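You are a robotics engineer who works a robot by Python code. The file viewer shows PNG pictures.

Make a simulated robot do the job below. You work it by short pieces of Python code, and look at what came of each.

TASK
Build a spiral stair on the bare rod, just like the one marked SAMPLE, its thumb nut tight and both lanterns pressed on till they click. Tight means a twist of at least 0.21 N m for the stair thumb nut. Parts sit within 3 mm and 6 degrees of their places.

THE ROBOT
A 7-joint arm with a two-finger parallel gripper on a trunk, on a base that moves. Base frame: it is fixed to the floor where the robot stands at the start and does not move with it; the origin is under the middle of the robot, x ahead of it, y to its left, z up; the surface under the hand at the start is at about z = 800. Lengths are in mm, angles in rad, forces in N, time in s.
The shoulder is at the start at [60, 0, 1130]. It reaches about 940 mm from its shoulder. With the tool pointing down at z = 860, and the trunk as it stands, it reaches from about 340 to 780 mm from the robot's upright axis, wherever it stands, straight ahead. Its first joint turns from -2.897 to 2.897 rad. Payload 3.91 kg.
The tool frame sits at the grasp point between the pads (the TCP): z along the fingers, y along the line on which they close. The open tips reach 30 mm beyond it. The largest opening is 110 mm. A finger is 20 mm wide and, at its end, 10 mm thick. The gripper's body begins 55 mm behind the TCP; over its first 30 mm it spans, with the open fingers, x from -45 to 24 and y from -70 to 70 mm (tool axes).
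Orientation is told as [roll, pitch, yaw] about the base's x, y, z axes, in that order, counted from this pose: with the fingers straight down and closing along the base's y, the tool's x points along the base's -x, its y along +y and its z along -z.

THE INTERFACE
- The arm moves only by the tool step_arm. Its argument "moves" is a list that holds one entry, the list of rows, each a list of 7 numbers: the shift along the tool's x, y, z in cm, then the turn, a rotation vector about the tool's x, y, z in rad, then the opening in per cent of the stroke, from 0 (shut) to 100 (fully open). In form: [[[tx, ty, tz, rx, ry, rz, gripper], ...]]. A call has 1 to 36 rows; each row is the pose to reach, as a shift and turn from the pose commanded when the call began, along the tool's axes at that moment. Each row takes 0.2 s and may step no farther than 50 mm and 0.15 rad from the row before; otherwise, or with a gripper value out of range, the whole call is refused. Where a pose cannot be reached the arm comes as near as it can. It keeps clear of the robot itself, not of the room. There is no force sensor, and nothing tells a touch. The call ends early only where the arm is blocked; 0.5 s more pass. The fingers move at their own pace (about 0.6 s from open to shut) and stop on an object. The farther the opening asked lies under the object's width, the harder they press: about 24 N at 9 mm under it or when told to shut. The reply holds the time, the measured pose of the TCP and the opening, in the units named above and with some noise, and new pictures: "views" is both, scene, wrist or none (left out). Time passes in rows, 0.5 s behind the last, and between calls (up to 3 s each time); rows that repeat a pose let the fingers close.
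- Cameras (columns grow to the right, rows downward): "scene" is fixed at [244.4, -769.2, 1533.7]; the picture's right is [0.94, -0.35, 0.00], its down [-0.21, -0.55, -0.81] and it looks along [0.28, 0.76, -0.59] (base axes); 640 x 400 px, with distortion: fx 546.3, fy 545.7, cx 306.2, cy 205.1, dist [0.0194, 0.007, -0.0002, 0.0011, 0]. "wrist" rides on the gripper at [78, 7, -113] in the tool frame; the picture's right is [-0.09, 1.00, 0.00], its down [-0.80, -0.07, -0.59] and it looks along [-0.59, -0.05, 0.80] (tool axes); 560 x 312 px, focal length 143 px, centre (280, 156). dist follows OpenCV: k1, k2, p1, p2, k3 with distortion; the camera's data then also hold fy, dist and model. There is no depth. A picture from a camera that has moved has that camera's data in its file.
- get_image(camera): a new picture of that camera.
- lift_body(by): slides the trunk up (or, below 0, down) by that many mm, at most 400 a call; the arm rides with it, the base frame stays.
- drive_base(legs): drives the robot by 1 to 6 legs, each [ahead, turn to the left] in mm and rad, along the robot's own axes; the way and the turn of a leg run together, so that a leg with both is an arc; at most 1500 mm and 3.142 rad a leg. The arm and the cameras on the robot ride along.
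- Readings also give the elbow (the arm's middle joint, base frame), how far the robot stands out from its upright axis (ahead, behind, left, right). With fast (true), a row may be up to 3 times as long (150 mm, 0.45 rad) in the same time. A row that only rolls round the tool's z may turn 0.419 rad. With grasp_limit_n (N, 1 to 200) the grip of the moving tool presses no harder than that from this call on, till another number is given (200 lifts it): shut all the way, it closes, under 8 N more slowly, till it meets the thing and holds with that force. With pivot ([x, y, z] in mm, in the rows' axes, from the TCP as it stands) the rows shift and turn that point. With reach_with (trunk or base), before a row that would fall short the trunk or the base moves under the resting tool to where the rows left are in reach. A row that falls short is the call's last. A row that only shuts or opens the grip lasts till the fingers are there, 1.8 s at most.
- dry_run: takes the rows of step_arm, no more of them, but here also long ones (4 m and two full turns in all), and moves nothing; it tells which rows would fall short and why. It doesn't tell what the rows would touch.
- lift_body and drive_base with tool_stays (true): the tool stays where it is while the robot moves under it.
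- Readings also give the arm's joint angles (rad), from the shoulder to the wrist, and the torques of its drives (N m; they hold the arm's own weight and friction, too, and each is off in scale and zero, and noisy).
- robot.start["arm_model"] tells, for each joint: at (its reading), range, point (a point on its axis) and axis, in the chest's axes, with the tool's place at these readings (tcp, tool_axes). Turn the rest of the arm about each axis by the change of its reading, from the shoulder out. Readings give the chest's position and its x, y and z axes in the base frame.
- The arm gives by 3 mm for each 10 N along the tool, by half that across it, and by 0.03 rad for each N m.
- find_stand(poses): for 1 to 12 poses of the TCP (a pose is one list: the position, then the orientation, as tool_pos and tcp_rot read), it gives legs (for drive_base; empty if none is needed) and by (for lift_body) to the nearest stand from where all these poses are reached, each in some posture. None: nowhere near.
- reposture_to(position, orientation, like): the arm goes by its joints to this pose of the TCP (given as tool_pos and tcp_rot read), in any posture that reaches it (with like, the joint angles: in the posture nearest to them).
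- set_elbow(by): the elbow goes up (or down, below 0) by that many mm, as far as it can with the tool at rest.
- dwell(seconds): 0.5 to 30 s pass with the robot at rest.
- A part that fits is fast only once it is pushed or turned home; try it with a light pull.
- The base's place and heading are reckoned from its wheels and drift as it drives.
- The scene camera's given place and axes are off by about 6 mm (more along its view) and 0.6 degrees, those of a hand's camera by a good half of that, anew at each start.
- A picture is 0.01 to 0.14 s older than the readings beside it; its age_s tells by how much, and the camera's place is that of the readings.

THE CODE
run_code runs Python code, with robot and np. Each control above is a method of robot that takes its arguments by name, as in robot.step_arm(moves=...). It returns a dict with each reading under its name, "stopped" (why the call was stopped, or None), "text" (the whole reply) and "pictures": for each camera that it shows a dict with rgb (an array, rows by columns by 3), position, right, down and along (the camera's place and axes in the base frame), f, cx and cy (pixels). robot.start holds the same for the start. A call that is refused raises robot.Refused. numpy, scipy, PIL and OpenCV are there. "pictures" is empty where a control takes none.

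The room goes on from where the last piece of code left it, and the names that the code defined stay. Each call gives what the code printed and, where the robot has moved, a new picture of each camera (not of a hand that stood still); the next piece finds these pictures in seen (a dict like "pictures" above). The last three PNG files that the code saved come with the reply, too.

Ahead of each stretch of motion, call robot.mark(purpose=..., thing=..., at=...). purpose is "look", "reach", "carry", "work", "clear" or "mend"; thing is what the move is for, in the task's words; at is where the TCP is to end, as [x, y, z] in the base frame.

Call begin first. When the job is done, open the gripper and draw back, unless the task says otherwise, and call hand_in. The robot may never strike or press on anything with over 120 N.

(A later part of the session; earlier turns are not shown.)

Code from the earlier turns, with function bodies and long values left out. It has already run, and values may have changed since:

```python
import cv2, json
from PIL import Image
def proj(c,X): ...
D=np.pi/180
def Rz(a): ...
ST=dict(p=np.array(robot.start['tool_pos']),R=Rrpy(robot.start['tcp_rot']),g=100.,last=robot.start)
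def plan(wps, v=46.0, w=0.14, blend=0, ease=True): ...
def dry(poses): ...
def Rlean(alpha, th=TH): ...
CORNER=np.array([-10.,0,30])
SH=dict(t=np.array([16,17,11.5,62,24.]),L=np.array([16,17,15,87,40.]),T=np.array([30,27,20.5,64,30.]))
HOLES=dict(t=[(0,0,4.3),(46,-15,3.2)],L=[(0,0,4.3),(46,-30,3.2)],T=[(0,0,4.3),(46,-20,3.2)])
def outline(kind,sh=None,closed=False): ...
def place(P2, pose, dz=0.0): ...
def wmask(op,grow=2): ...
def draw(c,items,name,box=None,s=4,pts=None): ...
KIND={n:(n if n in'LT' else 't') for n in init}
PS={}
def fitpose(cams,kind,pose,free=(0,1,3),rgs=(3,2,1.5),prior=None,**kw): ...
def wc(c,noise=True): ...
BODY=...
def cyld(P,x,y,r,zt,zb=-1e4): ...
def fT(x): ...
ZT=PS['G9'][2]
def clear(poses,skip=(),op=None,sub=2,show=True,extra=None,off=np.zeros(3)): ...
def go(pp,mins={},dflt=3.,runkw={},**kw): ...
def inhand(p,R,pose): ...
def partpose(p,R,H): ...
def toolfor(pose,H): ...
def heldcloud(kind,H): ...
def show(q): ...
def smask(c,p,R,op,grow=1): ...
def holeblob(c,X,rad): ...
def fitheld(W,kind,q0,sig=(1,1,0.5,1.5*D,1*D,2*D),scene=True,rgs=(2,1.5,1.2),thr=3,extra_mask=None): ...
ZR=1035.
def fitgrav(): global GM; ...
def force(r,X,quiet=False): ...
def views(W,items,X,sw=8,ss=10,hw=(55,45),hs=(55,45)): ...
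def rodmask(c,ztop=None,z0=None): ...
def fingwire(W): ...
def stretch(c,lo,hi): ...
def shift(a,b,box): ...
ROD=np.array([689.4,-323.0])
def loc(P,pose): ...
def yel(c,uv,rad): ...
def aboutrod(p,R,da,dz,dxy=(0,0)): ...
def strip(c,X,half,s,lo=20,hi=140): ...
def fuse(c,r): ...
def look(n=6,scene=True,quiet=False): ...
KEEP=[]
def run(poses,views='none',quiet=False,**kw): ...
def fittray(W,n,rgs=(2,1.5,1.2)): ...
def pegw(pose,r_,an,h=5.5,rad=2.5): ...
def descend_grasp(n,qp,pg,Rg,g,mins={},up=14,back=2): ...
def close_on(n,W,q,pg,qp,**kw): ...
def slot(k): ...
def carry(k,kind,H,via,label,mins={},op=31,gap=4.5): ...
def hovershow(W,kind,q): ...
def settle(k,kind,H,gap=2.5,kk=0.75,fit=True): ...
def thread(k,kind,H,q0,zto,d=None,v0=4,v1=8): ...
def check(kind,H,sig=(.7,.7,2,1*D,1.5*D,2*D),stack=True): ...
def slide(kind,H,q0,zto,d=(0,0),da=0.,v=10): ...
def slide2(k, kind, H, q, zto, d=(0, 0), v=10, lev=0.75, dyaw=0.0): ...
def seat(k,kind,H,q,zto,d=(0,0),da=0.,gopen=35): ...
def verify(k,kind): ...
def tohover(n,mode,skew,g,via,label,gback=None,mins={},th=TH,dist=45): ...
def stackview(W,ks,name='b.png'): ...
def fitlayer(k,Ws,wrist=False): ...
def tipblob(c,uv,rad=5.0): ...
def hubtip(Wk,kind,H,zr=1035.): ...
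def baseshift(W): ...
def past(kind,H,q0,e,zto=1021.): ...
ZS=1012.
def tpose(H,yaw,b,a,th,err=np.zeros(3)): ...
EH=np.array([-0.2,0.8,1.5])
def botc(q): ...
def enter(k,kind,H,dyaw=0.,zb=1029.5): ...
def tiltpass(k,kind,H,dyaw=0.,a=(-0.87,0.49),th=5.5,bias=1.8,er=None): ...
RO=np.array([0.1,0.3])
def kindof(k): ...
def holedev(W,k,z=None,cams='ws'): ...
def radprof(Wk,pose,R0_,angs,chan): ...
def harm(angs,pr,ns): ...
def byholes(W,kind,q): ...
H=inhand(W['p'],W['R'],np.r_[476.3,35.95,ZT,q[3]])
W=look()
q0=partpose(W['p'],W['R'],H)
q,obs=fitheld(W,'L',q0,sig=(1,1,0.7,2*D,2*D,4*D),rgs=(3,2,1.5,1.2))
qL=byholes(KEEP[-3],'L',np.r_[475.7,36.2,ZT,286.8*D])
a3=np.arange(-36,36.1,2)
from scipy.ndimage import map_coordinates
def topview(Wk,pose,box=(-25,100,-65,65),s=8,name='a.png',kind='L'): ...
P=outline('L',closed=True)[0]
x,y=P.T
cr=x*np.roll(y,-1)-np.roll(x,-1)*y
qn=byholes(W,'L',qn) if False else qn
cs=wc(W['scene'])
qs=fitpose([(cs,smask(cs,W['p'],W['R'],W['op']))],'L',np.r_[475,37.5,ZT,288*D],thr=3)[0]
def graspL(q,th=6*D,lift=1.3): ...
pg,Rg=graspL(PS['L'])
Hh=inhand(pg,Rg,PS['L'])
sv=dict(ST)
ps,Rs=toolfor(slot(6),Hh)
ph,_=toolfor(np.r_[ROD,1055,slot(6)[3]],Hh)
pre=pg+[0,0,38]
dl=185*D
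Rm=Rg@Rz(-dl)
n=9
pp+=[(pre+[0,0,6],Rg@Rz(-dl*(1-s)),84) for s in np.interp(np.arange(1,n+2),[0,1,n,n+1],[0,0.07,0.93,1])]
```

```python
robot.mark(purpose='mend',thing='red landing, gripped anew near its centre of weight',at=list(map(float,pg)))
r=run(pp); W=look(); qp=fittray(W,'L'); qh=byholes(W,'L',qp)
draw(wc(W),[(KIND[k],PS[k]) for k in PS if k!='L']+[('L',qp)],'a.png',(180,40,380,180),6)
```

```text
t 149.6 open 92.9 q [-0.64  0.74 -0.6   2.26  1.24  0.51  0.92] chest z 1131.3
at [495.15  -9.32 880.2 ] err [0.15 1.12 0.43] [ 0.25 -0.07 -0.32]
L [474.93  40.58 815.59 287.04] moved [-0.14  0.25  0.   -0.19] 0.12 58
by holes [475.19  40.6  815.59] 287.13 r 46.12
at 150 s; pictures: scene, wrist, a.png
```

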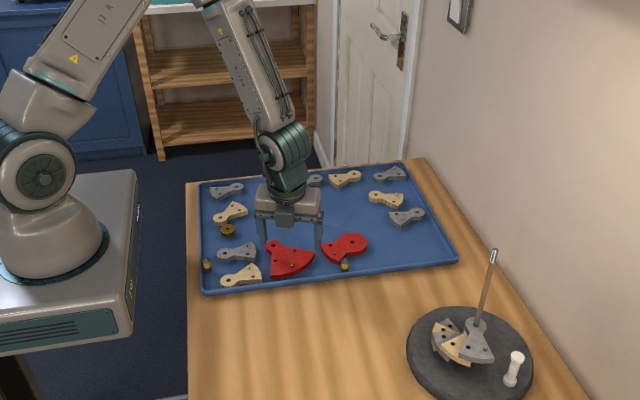

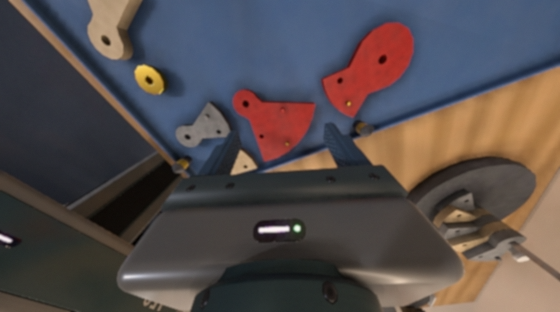

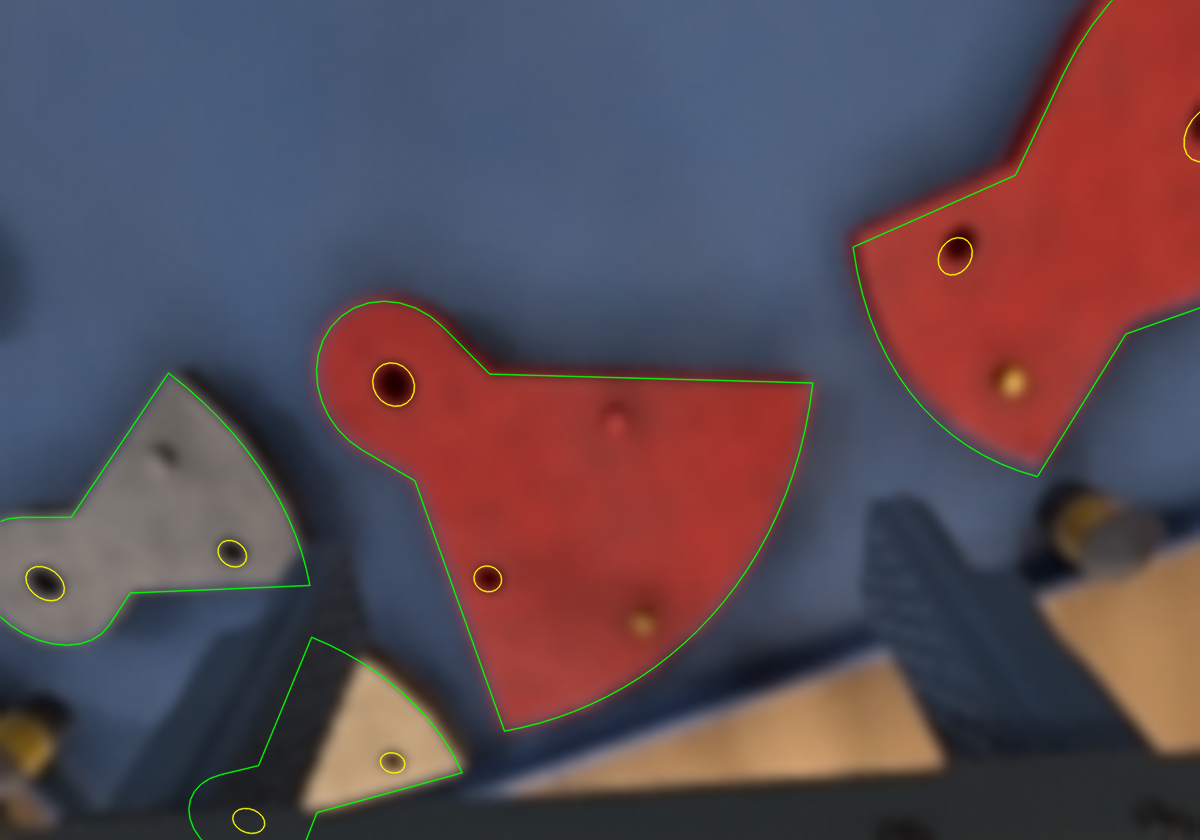

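```python
pg,Rg=graspL(qp,lift=1.5)
W,q=descend_grasp('L',qp,pg,Rg,83,back=0)
Hq=inhand(W['p'],W['R'],q); print(Hq[1],'corner z',(W['p']+W['R']@CORNER)[2])
topview(W,q)
```

```text
clear {'floor': 1.5, 'L': 3.8, 'T': 13.4, 'G13': 14.9}
t 150.9 open 91.9 q [-0.57  0.84 -0.5   2.23  1.41  0.46  0.74] chest z 1131.5
at [493.4  -10.73 836.18] err [-1.14  0.65  0.64] [0.   0.09 0.2 ]
off target [-1.29 -0.47  0.21]
L [474.48  40.22 815.59 287.32] moved [-0.46 -0.37  0.    0.28] 0.18 47
[ 33.55384668 -40.89873217  24.05964974] corner z 805.3340596408689
at 151 s; pictures: scene, wrist, a.png
```

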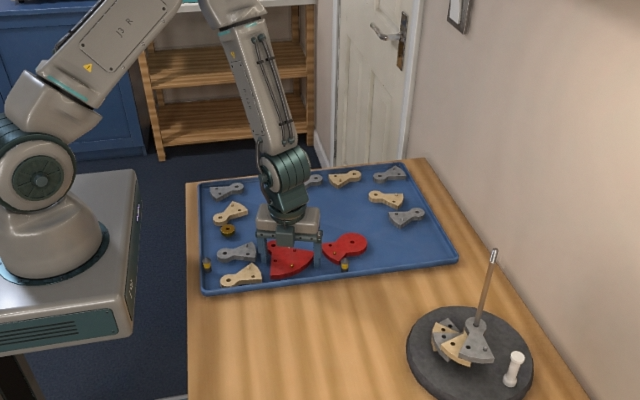

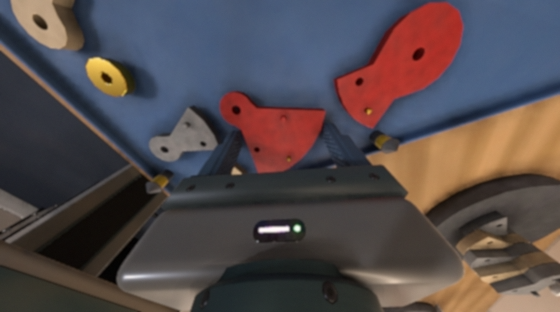

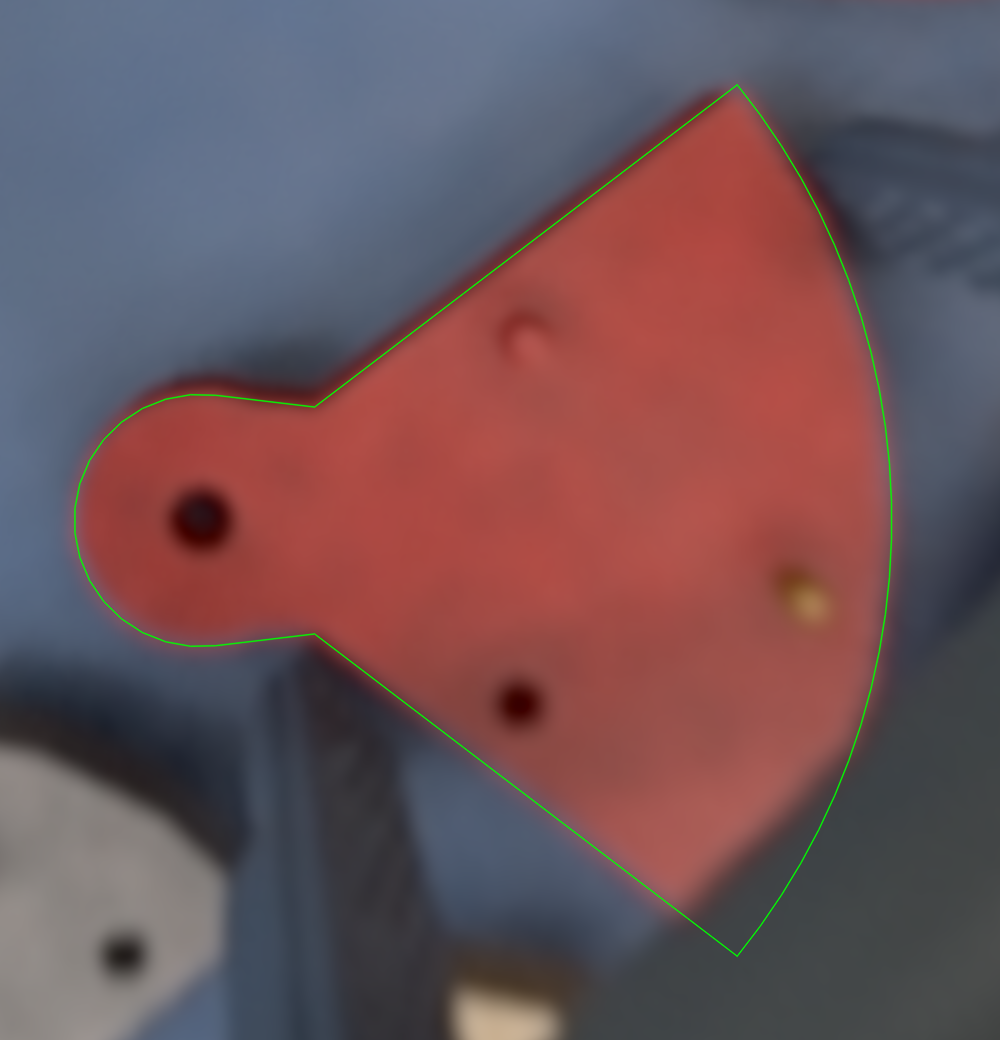

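```python
d=W['R']@np.array([1.1,1.0,0])*[1,1,0]; print(d)
r=run([(ST['p']+d,ST['R'],ST['g']),(ST['p']+d,ST['R'],0)]); W=look(); q=fittray(W,'L'); H=inhand(W['p'],W['R'],q); print(H[1]); topview(W,q,name='c.png')
assert 78<W['op']<84
PS.pop('L')
robot.mark(purpose='carry',thing='red landing',at=list(map(float,toolfor(slot(6),H)[0])))
r=run(plan([(ST['p']+[0,0,22],ST['R'],0,14)]))
W=look(); q0=partpose(W['p'],W['R'],H); print('by H',show(q0)); q,obs=fitheld(W,'L',q0,sig=(1,1,0.7,2*D,2*D,2*D),rgs=(3,2,1.5,1.2))
views(W,[('L',q)],place(np.array([[35.,0]]),q)[0],hw=(72,55),sw=7)
```

```text
[1.4006569  0.48606361 0.        ]
t 152.0 open 80.4 q [-0.57  0.84 -0.5   2.23  1.41  0.46  0.75] chest z 1131.5
at [494.78  -9.99 836.05] err [-1.16  0.9   0.51] [0.   0.07 0.14]
L [474.64  40.91 815.59 287.37] moved [-0.3   0.33  0.    0.33] 0.16 37
[ 32.91005049 -41.99048047  23.8581112 ]
t 153.0 open 80.4 q [-0.61  0.79 -0.55  2.24  1.31  0.48  0.84] chest z 1131.5
at [495.3  -10.08 857.78] err [-0.63  0.81  0.24] [0.02 0.1  0.17]
by H [475.12  40.82 837.34 287.4   -0.02   0.03]
fit [474.76  40.87 837.12 287.93  -0.95  -0.41] d [-0.36  0.06 -0.23  0.53 -0.93 -0.44] sd [0.24 0.11 0.41 0.22 0.51 0.4 ] [38, 54] 0.38
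at 153 s; pictures: scene, wrist, c.png, a.png, b.png
```

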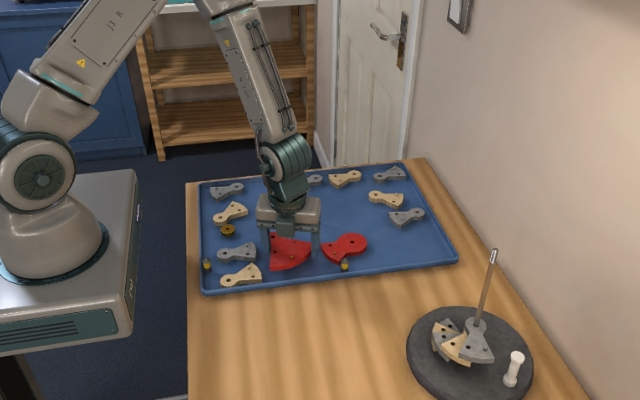

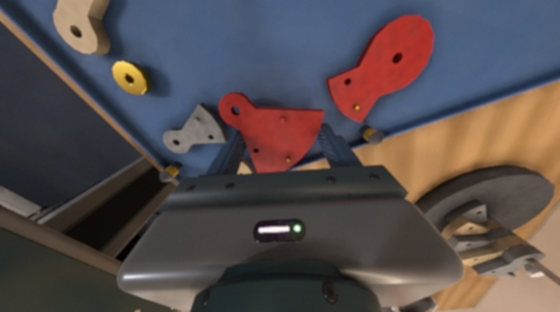

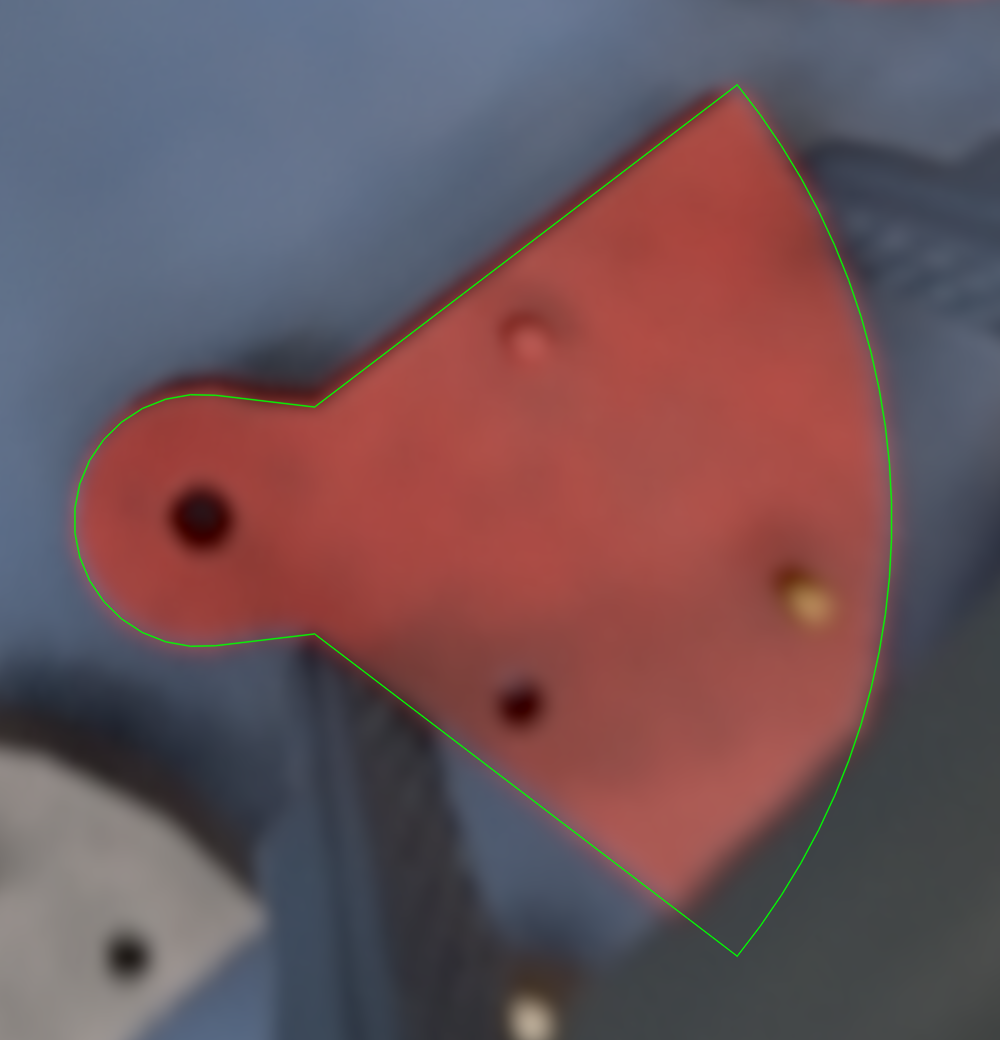

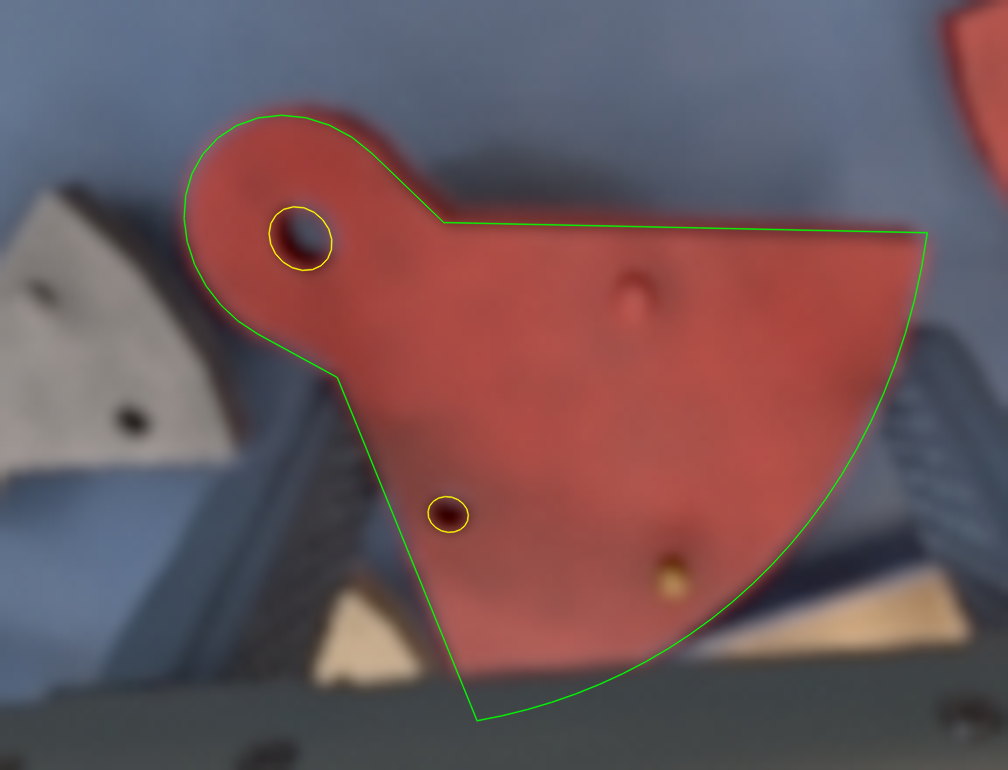

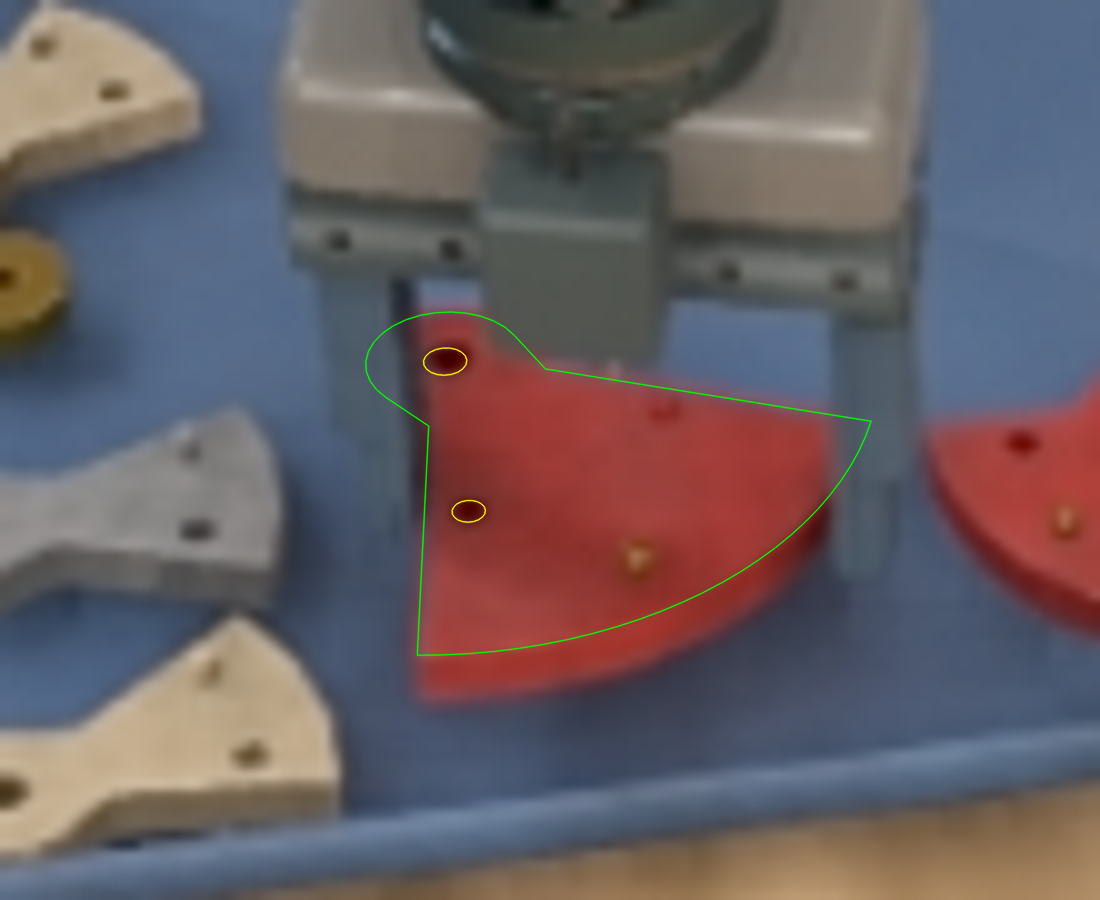

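```python
def carry(k,kind,H,via,label,mins={},op=31,gap=4.5,up=22,dyaw=0.,v=46.):
    s=slot(k); s[3]+=dyaw; pa,Ra=toolfor(np.r_[ROD+RO,ZR+12+20,s[3]],H); pb,_=toolfor(np.r_[ROD+RO,ZR+12+gap,s[3]],H)
    u=np.r_[via[-1][0][:2]-pa[:2],0]; u/=np.linalg.norm(u)
    pp=plan(([(ST['p']+[0,0,up],ST['R'],0,18)] if up else [])+via+[(pa+u*25+[0,0,4]-EH,Ra,0),(pa-EH,Ra,0,22),(pb-EH,Ra,0,9)],blend=1.5,v=v)
    robot.mark(purpose='carry',thing=label,at=list(map(float,toolfor(s,H)[0])))
    m=dict(rim=0.5,floor=0.5); m.update(mins)
    hc=heldcloud(kind,H); hr=min(cyld(hc@R.T+p,*ROD,4,ZR).min() for p,R,g in pp[:-3]); print('held-rod',round(hr,1),'rows',len(pp)); assert hr>12
    r=go(pp,m,op=op,extra=hc); W=look()
    q0=partpose(W['p'],W['R'],H); print('by H',show(q0)); return W,q0
EH=np.array([-0.3,0.8,1.0])
W,q0=carry(6,'L',H,[([530,-40,945],ST['R'],0),([630,-240,1088],Rlean(237,6*D),0)],'red landing',op=80.4,up=0,dyaw=0.5*D,v=40)
q,obs=fitheld(W,'L',q0,sig=(1,1,0.7,1.5*D,2*D,2*D)); print('off rod H',(q0[:2]-ROD).round(2),'fit',(q[:2]-ROD).round(2)); hovershow(W,'L',q)
```

```text
held-rod 21.8 rows 17
clear {'T': 19.2, 'rod': 19.7}
t 156.7 open 80.3 q [ 0.16  1.13 -0.83  0.68  0.83  1.53  1.36] chest z 1130.3
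at [ 704.89 -374.5  1071.32] err [0.53 1.77 0.36] [-0.08  0.07  0.18]
by H [ 690.14 -321.8  1050.8   281.38   -0.08   -0.06]
fit [ 690.83 -321.6  1050.24  281.71   -1.16    0.83] d [ 0.69  0.21 -0.56  0.33 -1.08  0.89] sd [0.17 0.1  0.26 0.19 0.29 0.27] [36, 87] 0.59
off rod H [0.74 1.2 ] fit [1.43 1.4 ]
at 157 s; pictures: scene, wrist, c.png, a.png, b.png
```

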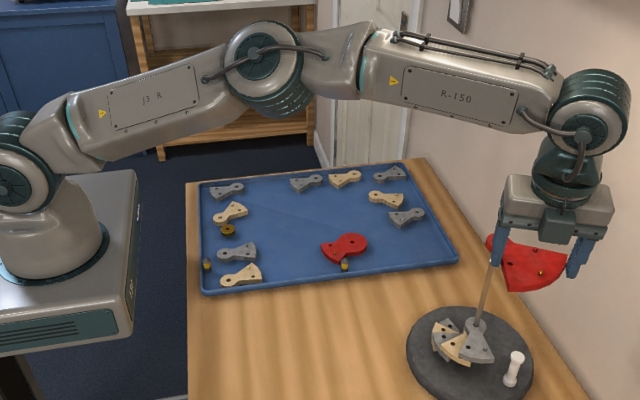

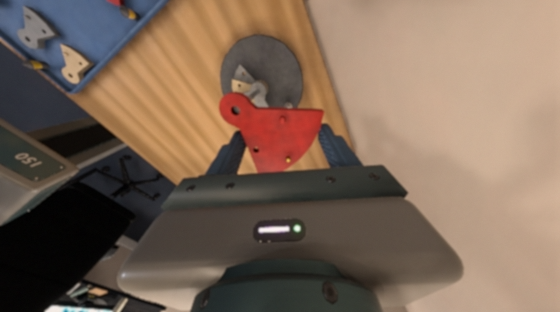

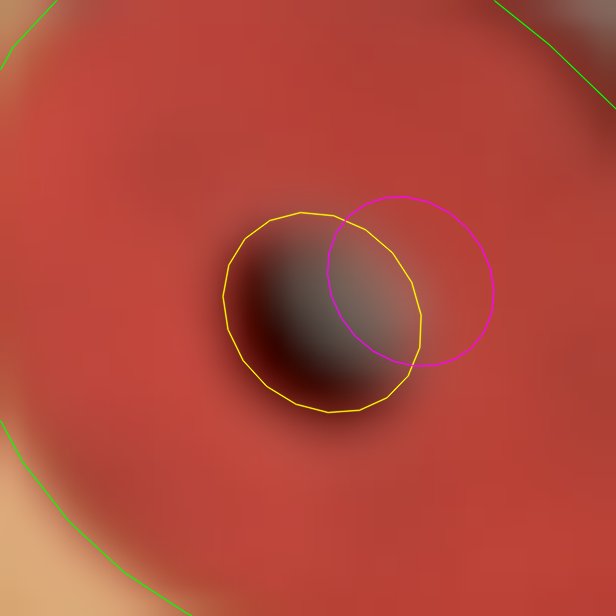

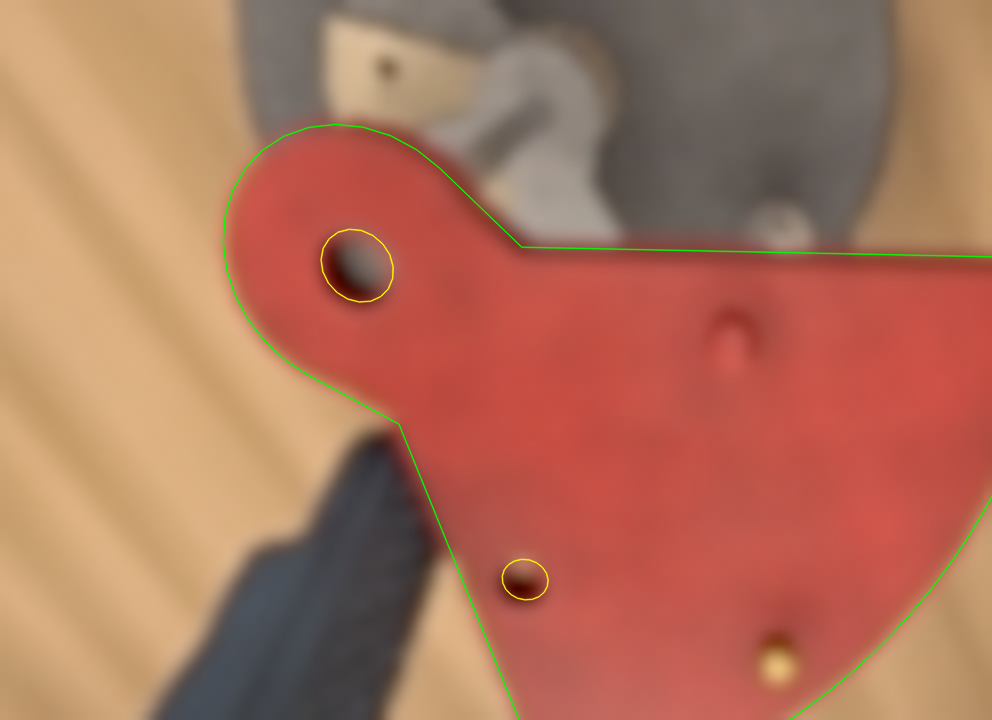

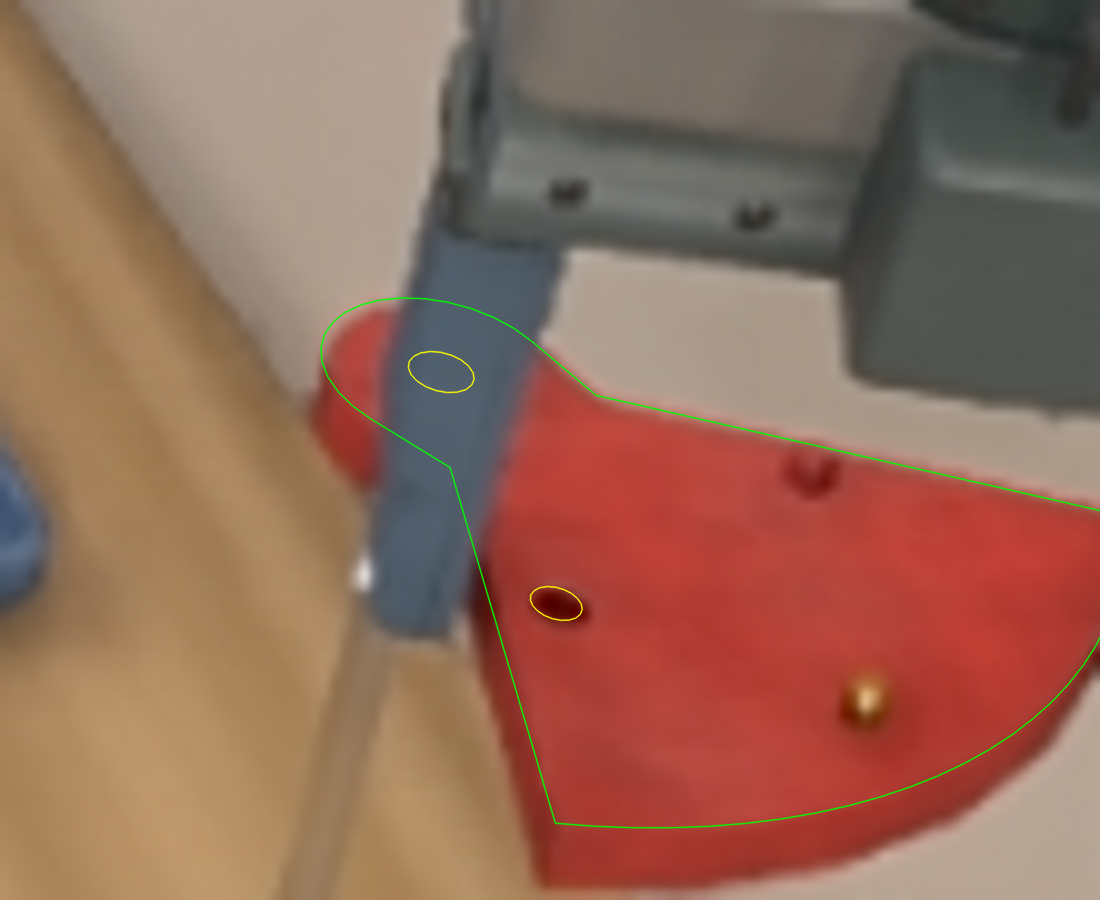

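```python
def inhandblobs(Wk,kind,H):
    c=wc(Wk); q=partpose(Wk['p'],Wk['R'],H); r_,an,_=HOLES[kind][1]; X=place(np.array([[0,0],[r_*np.cos(an*D),r_*np.sin(an*D)]]),q)
    return np.r_[holeblob(c,X[0],5.5)-proj(c,X[0])[0],holeblob(c,X[1],4)-proj(c,X[1])[0]].round(2)
for Wk in KEEP[-3:]: print(inhandblobs(Wk,'L',H), fitpose([(wc(Wk),wmask(Wk['op'],1))],'L',partpose(Wk['p'],Wk['R'],H),rgs=(1.5,1.2),thr=3)[0][:4]-partpose(Wk['p'],Wk['R'],H)[:4])
RO=np.array([-0.1,0.1])
W,q0,q,F=enter(6,'L',H,0.5*D,zb=1031); hovershow(W,'L',q0)
```

```text
[ 0.19 -0.13  0.09  0.28] [ 0.00368599  0.01861833  0.         -0.00002283]
[-0.67  0.72  0.06  0.28] [-0.33507302 -0.05159295  0.          0.00343017]
[-0.86  0.51 -0.02  0.3 ] [0.61763791 1.27894567 0.         0.0130922 ]
clear {'rod': 17.7}
t 158.0 open 80.3 q [ 0.16  1.14 -0.83  0.7   0.83  1.52  1.35] chest z 1130.3
at [ 704.02 -375.98 1064.03] err [0.57 1.12 1.  ] [-0.06  0.15  0.36]
by H [ 689.22 -323.26 1043.6   281.43   -0.1     0.02] off rod [-0.18 -0.26]
F on hand [0.2 1.4 0.1] dtau [ 1.14 -0.22  0.01  0.26 -0.08 -0.26 -0.06]
fit [ 689.67 -322.8  1043.41  282.08   -0.12    1.29] d [ 0.45  0.46 -0.19  0.65 -0.02  1.27] sd [0.17 0.11 0.3  0.19 0.28 0.3 ] [41, 82] 0.65
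bottom [  -0.21   -0.26 1031.6 ]
at 158 s; pictures: scene, wrist, c.png, a.png, b.png
```

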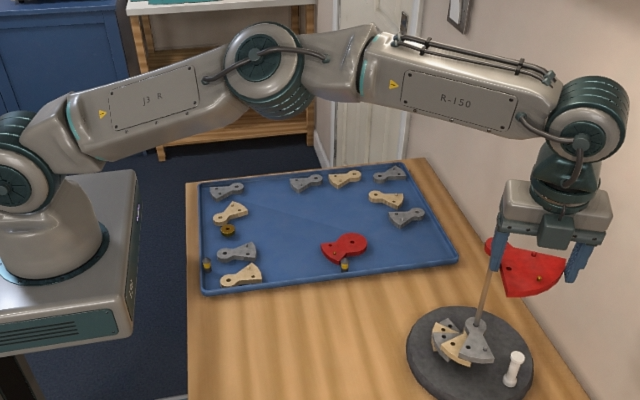

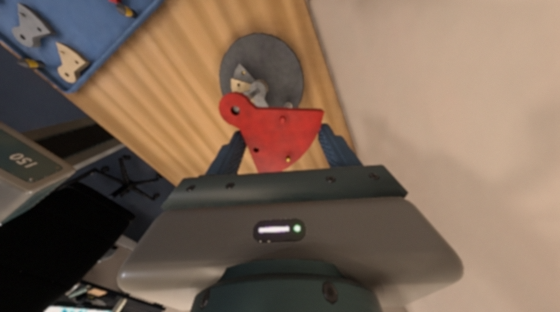

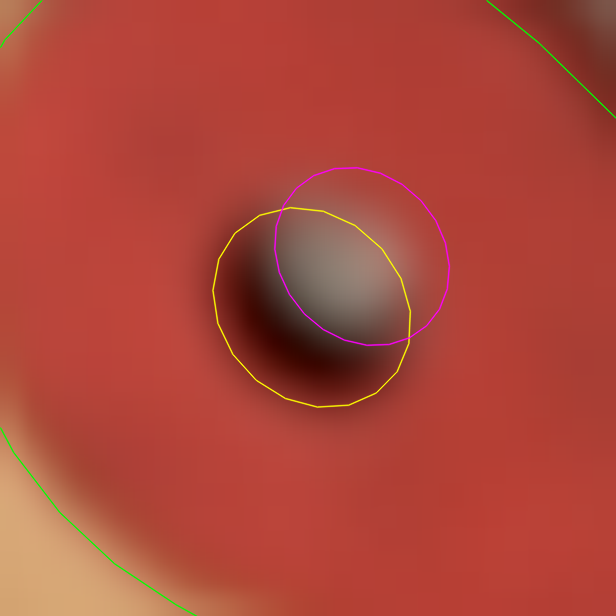

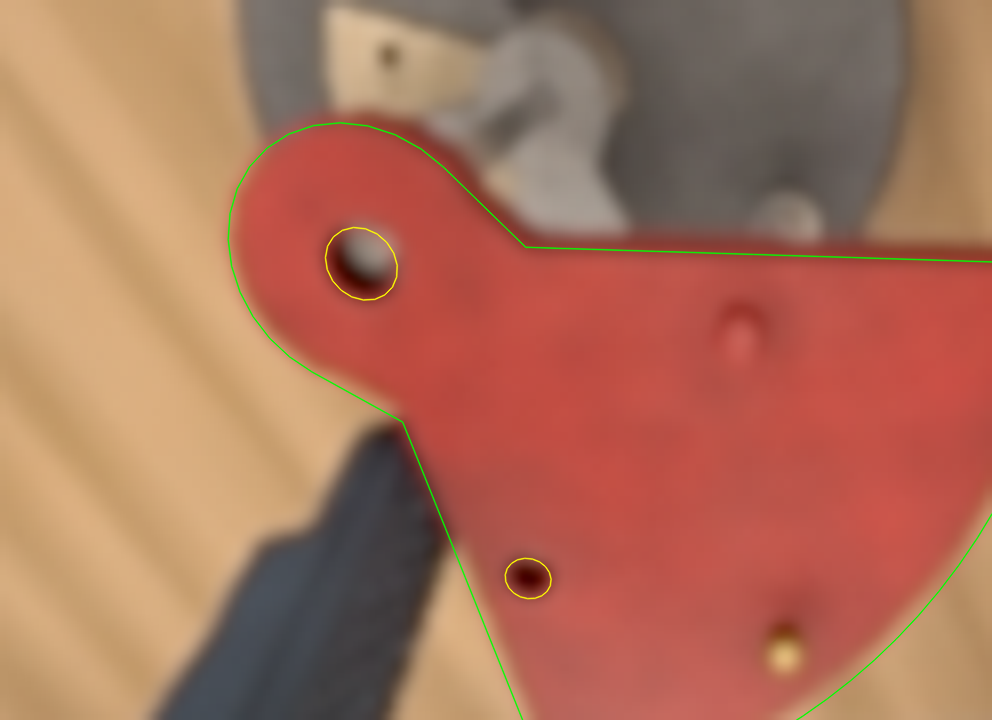

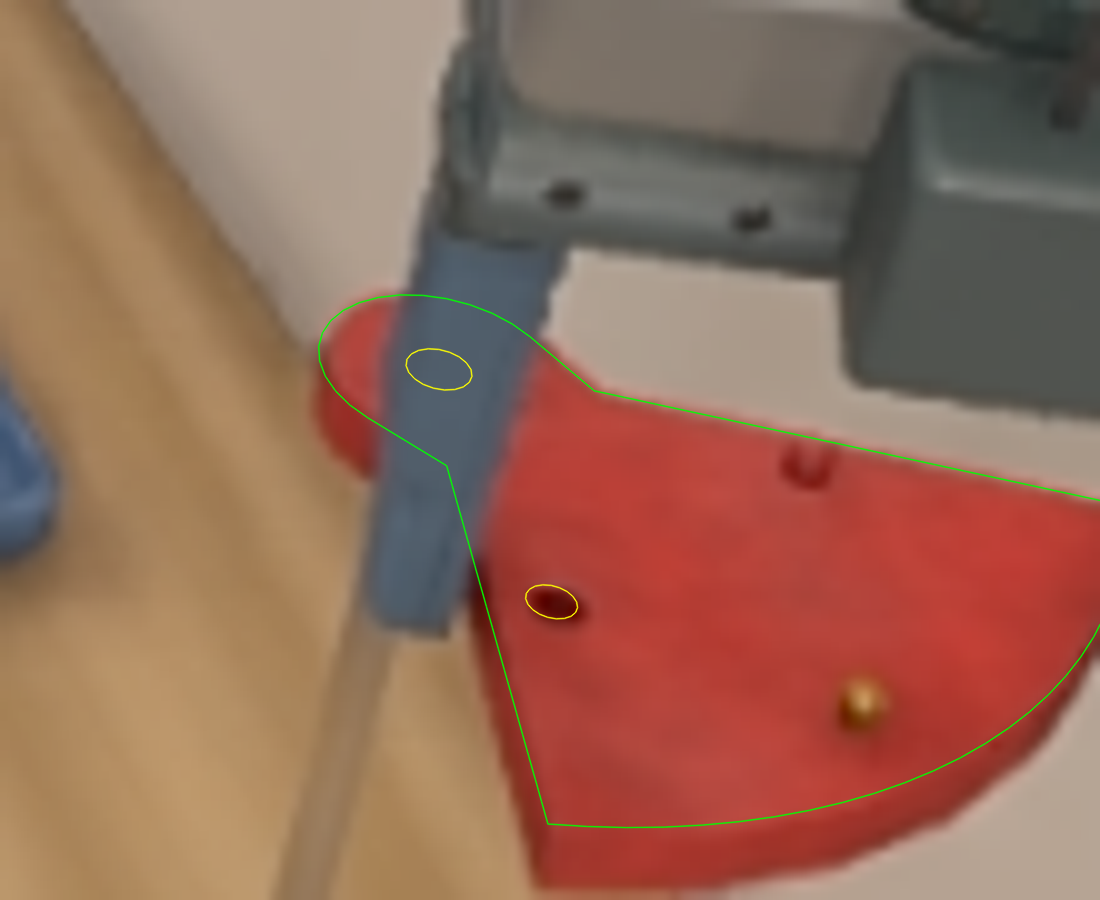

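```python
yw=slot(6)[3]+0.3*D; a=np.array([-0.82,0.58]); er=np.array([0.5,1.1,0.8]); C=ROD+RO; bias=1.2; th=5.5
w=[(*tpose(H,yw,np.r_[C+0.5*bias*a,ZS+8],a,4.5*D,er),0,5),(*tpose(H,yw,np.r_[C+bias*a,ZS+2.5],a,th*D,er),0,4),(*tpose(H,yw,np.r_[C+bias*a,ZS-2],a,th*D,er),0,2.5),
   (*tpose(H,yw,np.r_[C+0.2*a,ZS-2.5],a,2.5*D,er),0,1.5),(*tpose(H,yw,np.r_[C,ZS-3.2],a,0,er),0,1.5)]
r=go(plan(w,blend=0.6,w=0.05),op=80.3,off=ST['err']); W,q0,q,F=check('L',H); print((botc(q0)-np.r_[ROD,ZS]).round(2),inhandblobs(W,'L',H)); hovershow(W,'L',q0)
```

```text
clear {'rod': 18.1}
t 160.5 open 80.2 q [ 0.14  1.14 -0.82  0.76  0.83  1.46  1.33] chest z 1130.3
at [ 703.29 -374.82 1041.78] err [0.12 2.   1.32] [ 0.06 -0.12  0.06]
by H [ 688.9  -321.99 1021.35  281.06    0.13    0.04] off rod [-0.5   1.01]
F on hand [-1.   0.9 -0.9] dtau [ 0.47 -0.74  0.02 -0.38  0.06 -0.2   0.06]
fit [ 689.38 -321.57 1021.51  281.73    0.62    2.62] d [0.48 0.43 0.16 0.67 0.49 2.58] sd [0.19 0.1  0.34 0.16 0.29 0.33] [58, 73] 0.68
[-0.47  1.02 -2.65] [ 3.18 -1.19  0.17 -0.6 ]
at 160 s; pictures: scene, wrist, c.png, a.png, b.png
```

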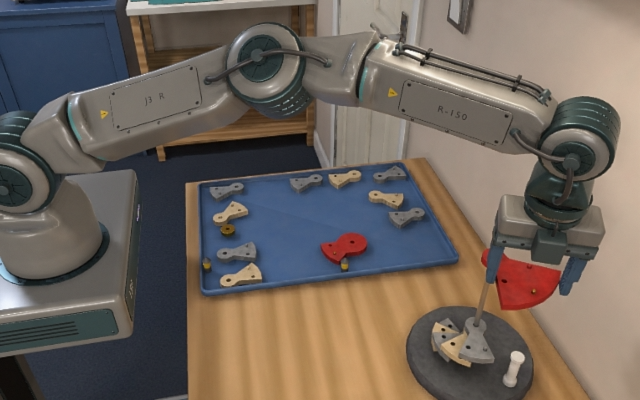

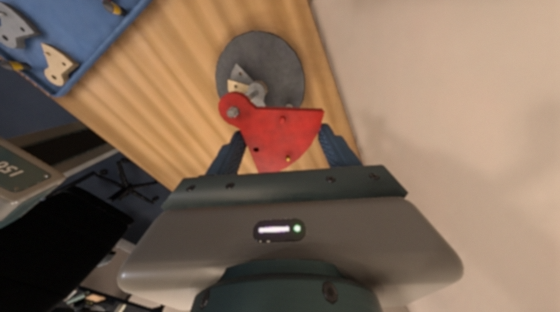

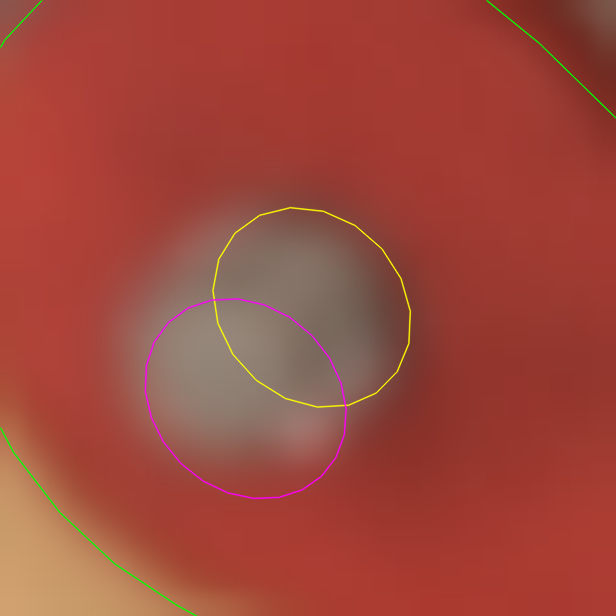

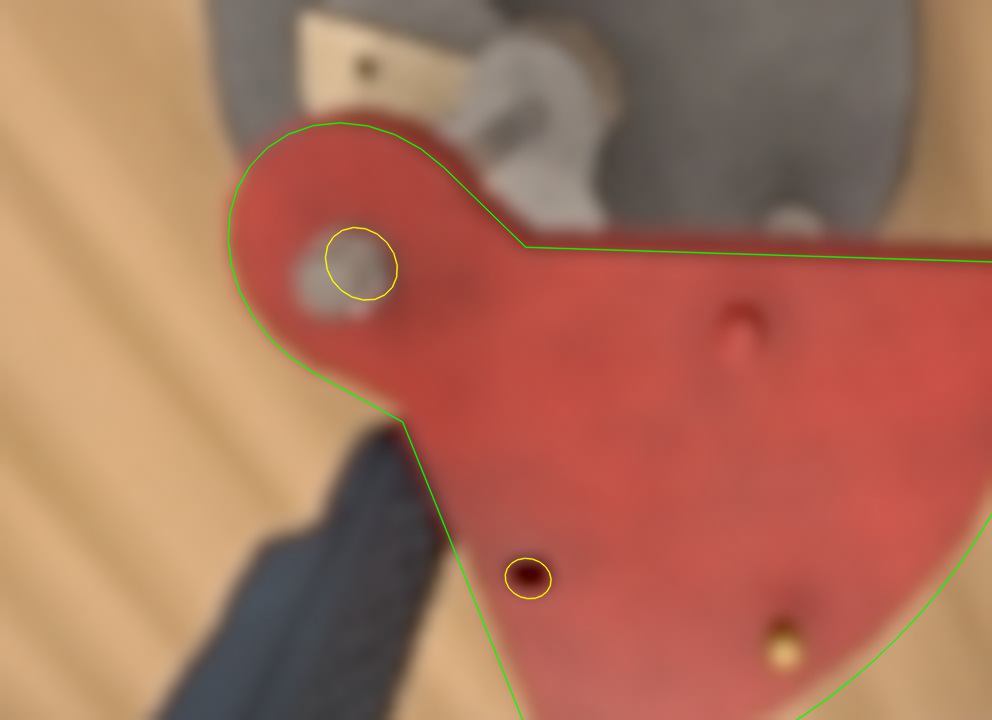

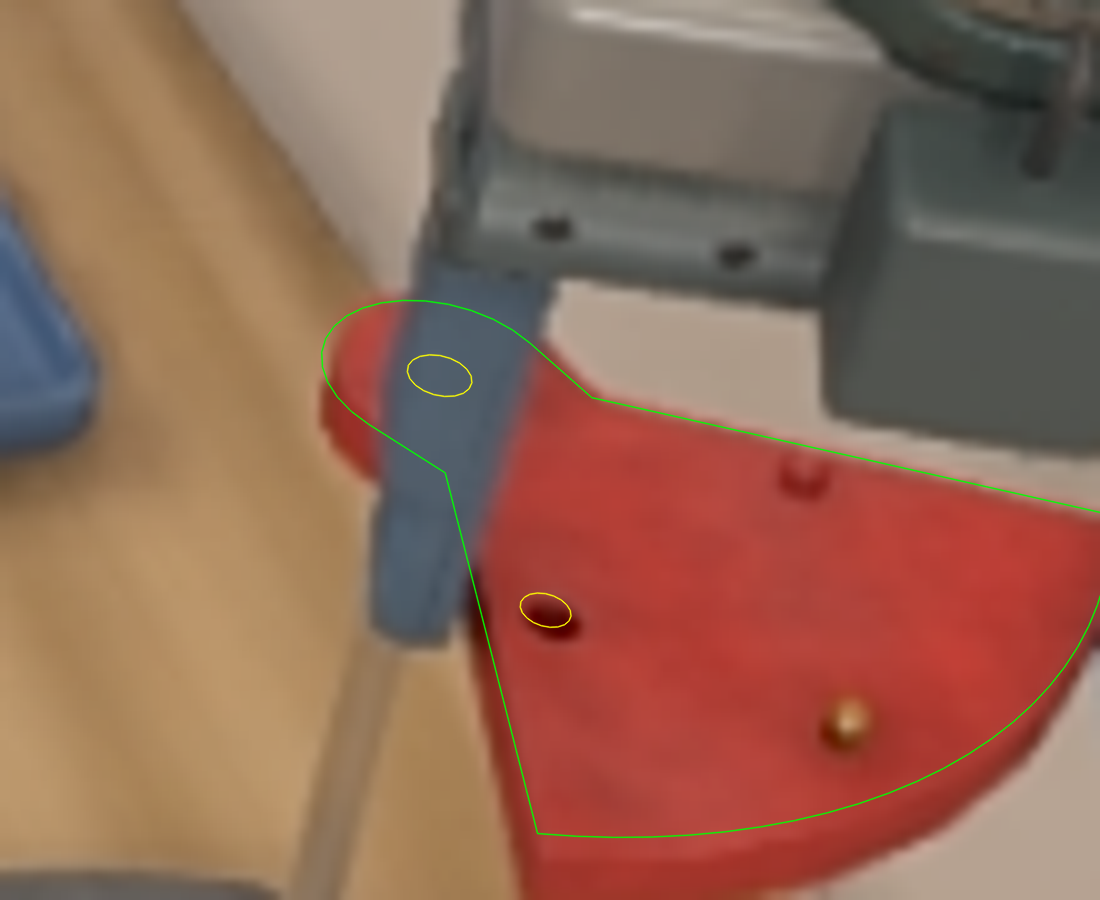

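```python
qm=q.copy(); qm[:2]=(q[:2]+q0[:2])/2; qm[3]=281.4*D; qm[4]=0.9*D; qm[5]=1.9*D
H=inhand(W['p'],W['R'],qm)
s=slot(6); cb=np.r_[ROD+[-0.2,0.6],0]; er=np.array([0.2,1.6,1.0]); yw=s[3]+0.6*D
w=[(*tpose(H,yw,cb+[0,0,ZS-7],a,0,er),0,3),(*tpose(H,yw,cb+[0,0,ZS-22],a,0,er),0,8),(*tpose(H,yw,cb+[0,0,ZS-62],a,0,er),0,12)]
print((w[0][0]-ST['p']).round(2),(tpose(H,yw,cb+[0,0,botc(qm)[2]],a,0,er)[0]-ST['p']).round(2))
r=go(plan(w,blend=1,w=0.03),op=80.3,off=ST['err']); W,q0,q,F=check('L',H); print(inhandblobs(W,'L',H))
views(W,[('L',q0)],place(np.array([[35.,0]]),q)[0],hw=(72,55),sw=7)
```

```text
[ 0.07  0.51 -2.44] [0.07 0.51 2.08]
clear {'rod': 11.2}
t 162.4 open 80.2 q [ 0.1   1.21 -0.84  0.83  0.87  1.35  1.29] chest z 1133.1
at [ 702.58 -375.05  983.28] err [-0.66  1.26  0.26] [ 0.38  0.2  -0.02]
by H [ 688.28 -322.59  961.66  281.28   -0.12    0.41] off rod [-1.12  0.41]
F on hand [-0.1  2.5  0. ] dtau [ 1.43 -0.49 -0.64  0.33 -0.4  -0.47 -0.03]
fit [ 689.24 -322.22  962.88  281.35   -0.93    2.36] d [ 0.96  0.37  1.22  0.07 -0.81  1.95] sd [0.24 0.13 0.42 0.19 0.46 0.43] [54, 53] 0.69
[-0.32 -1.92 -0.27  0.14]
at 162 s; pictures: scene, wrist, a.png, b.png
```

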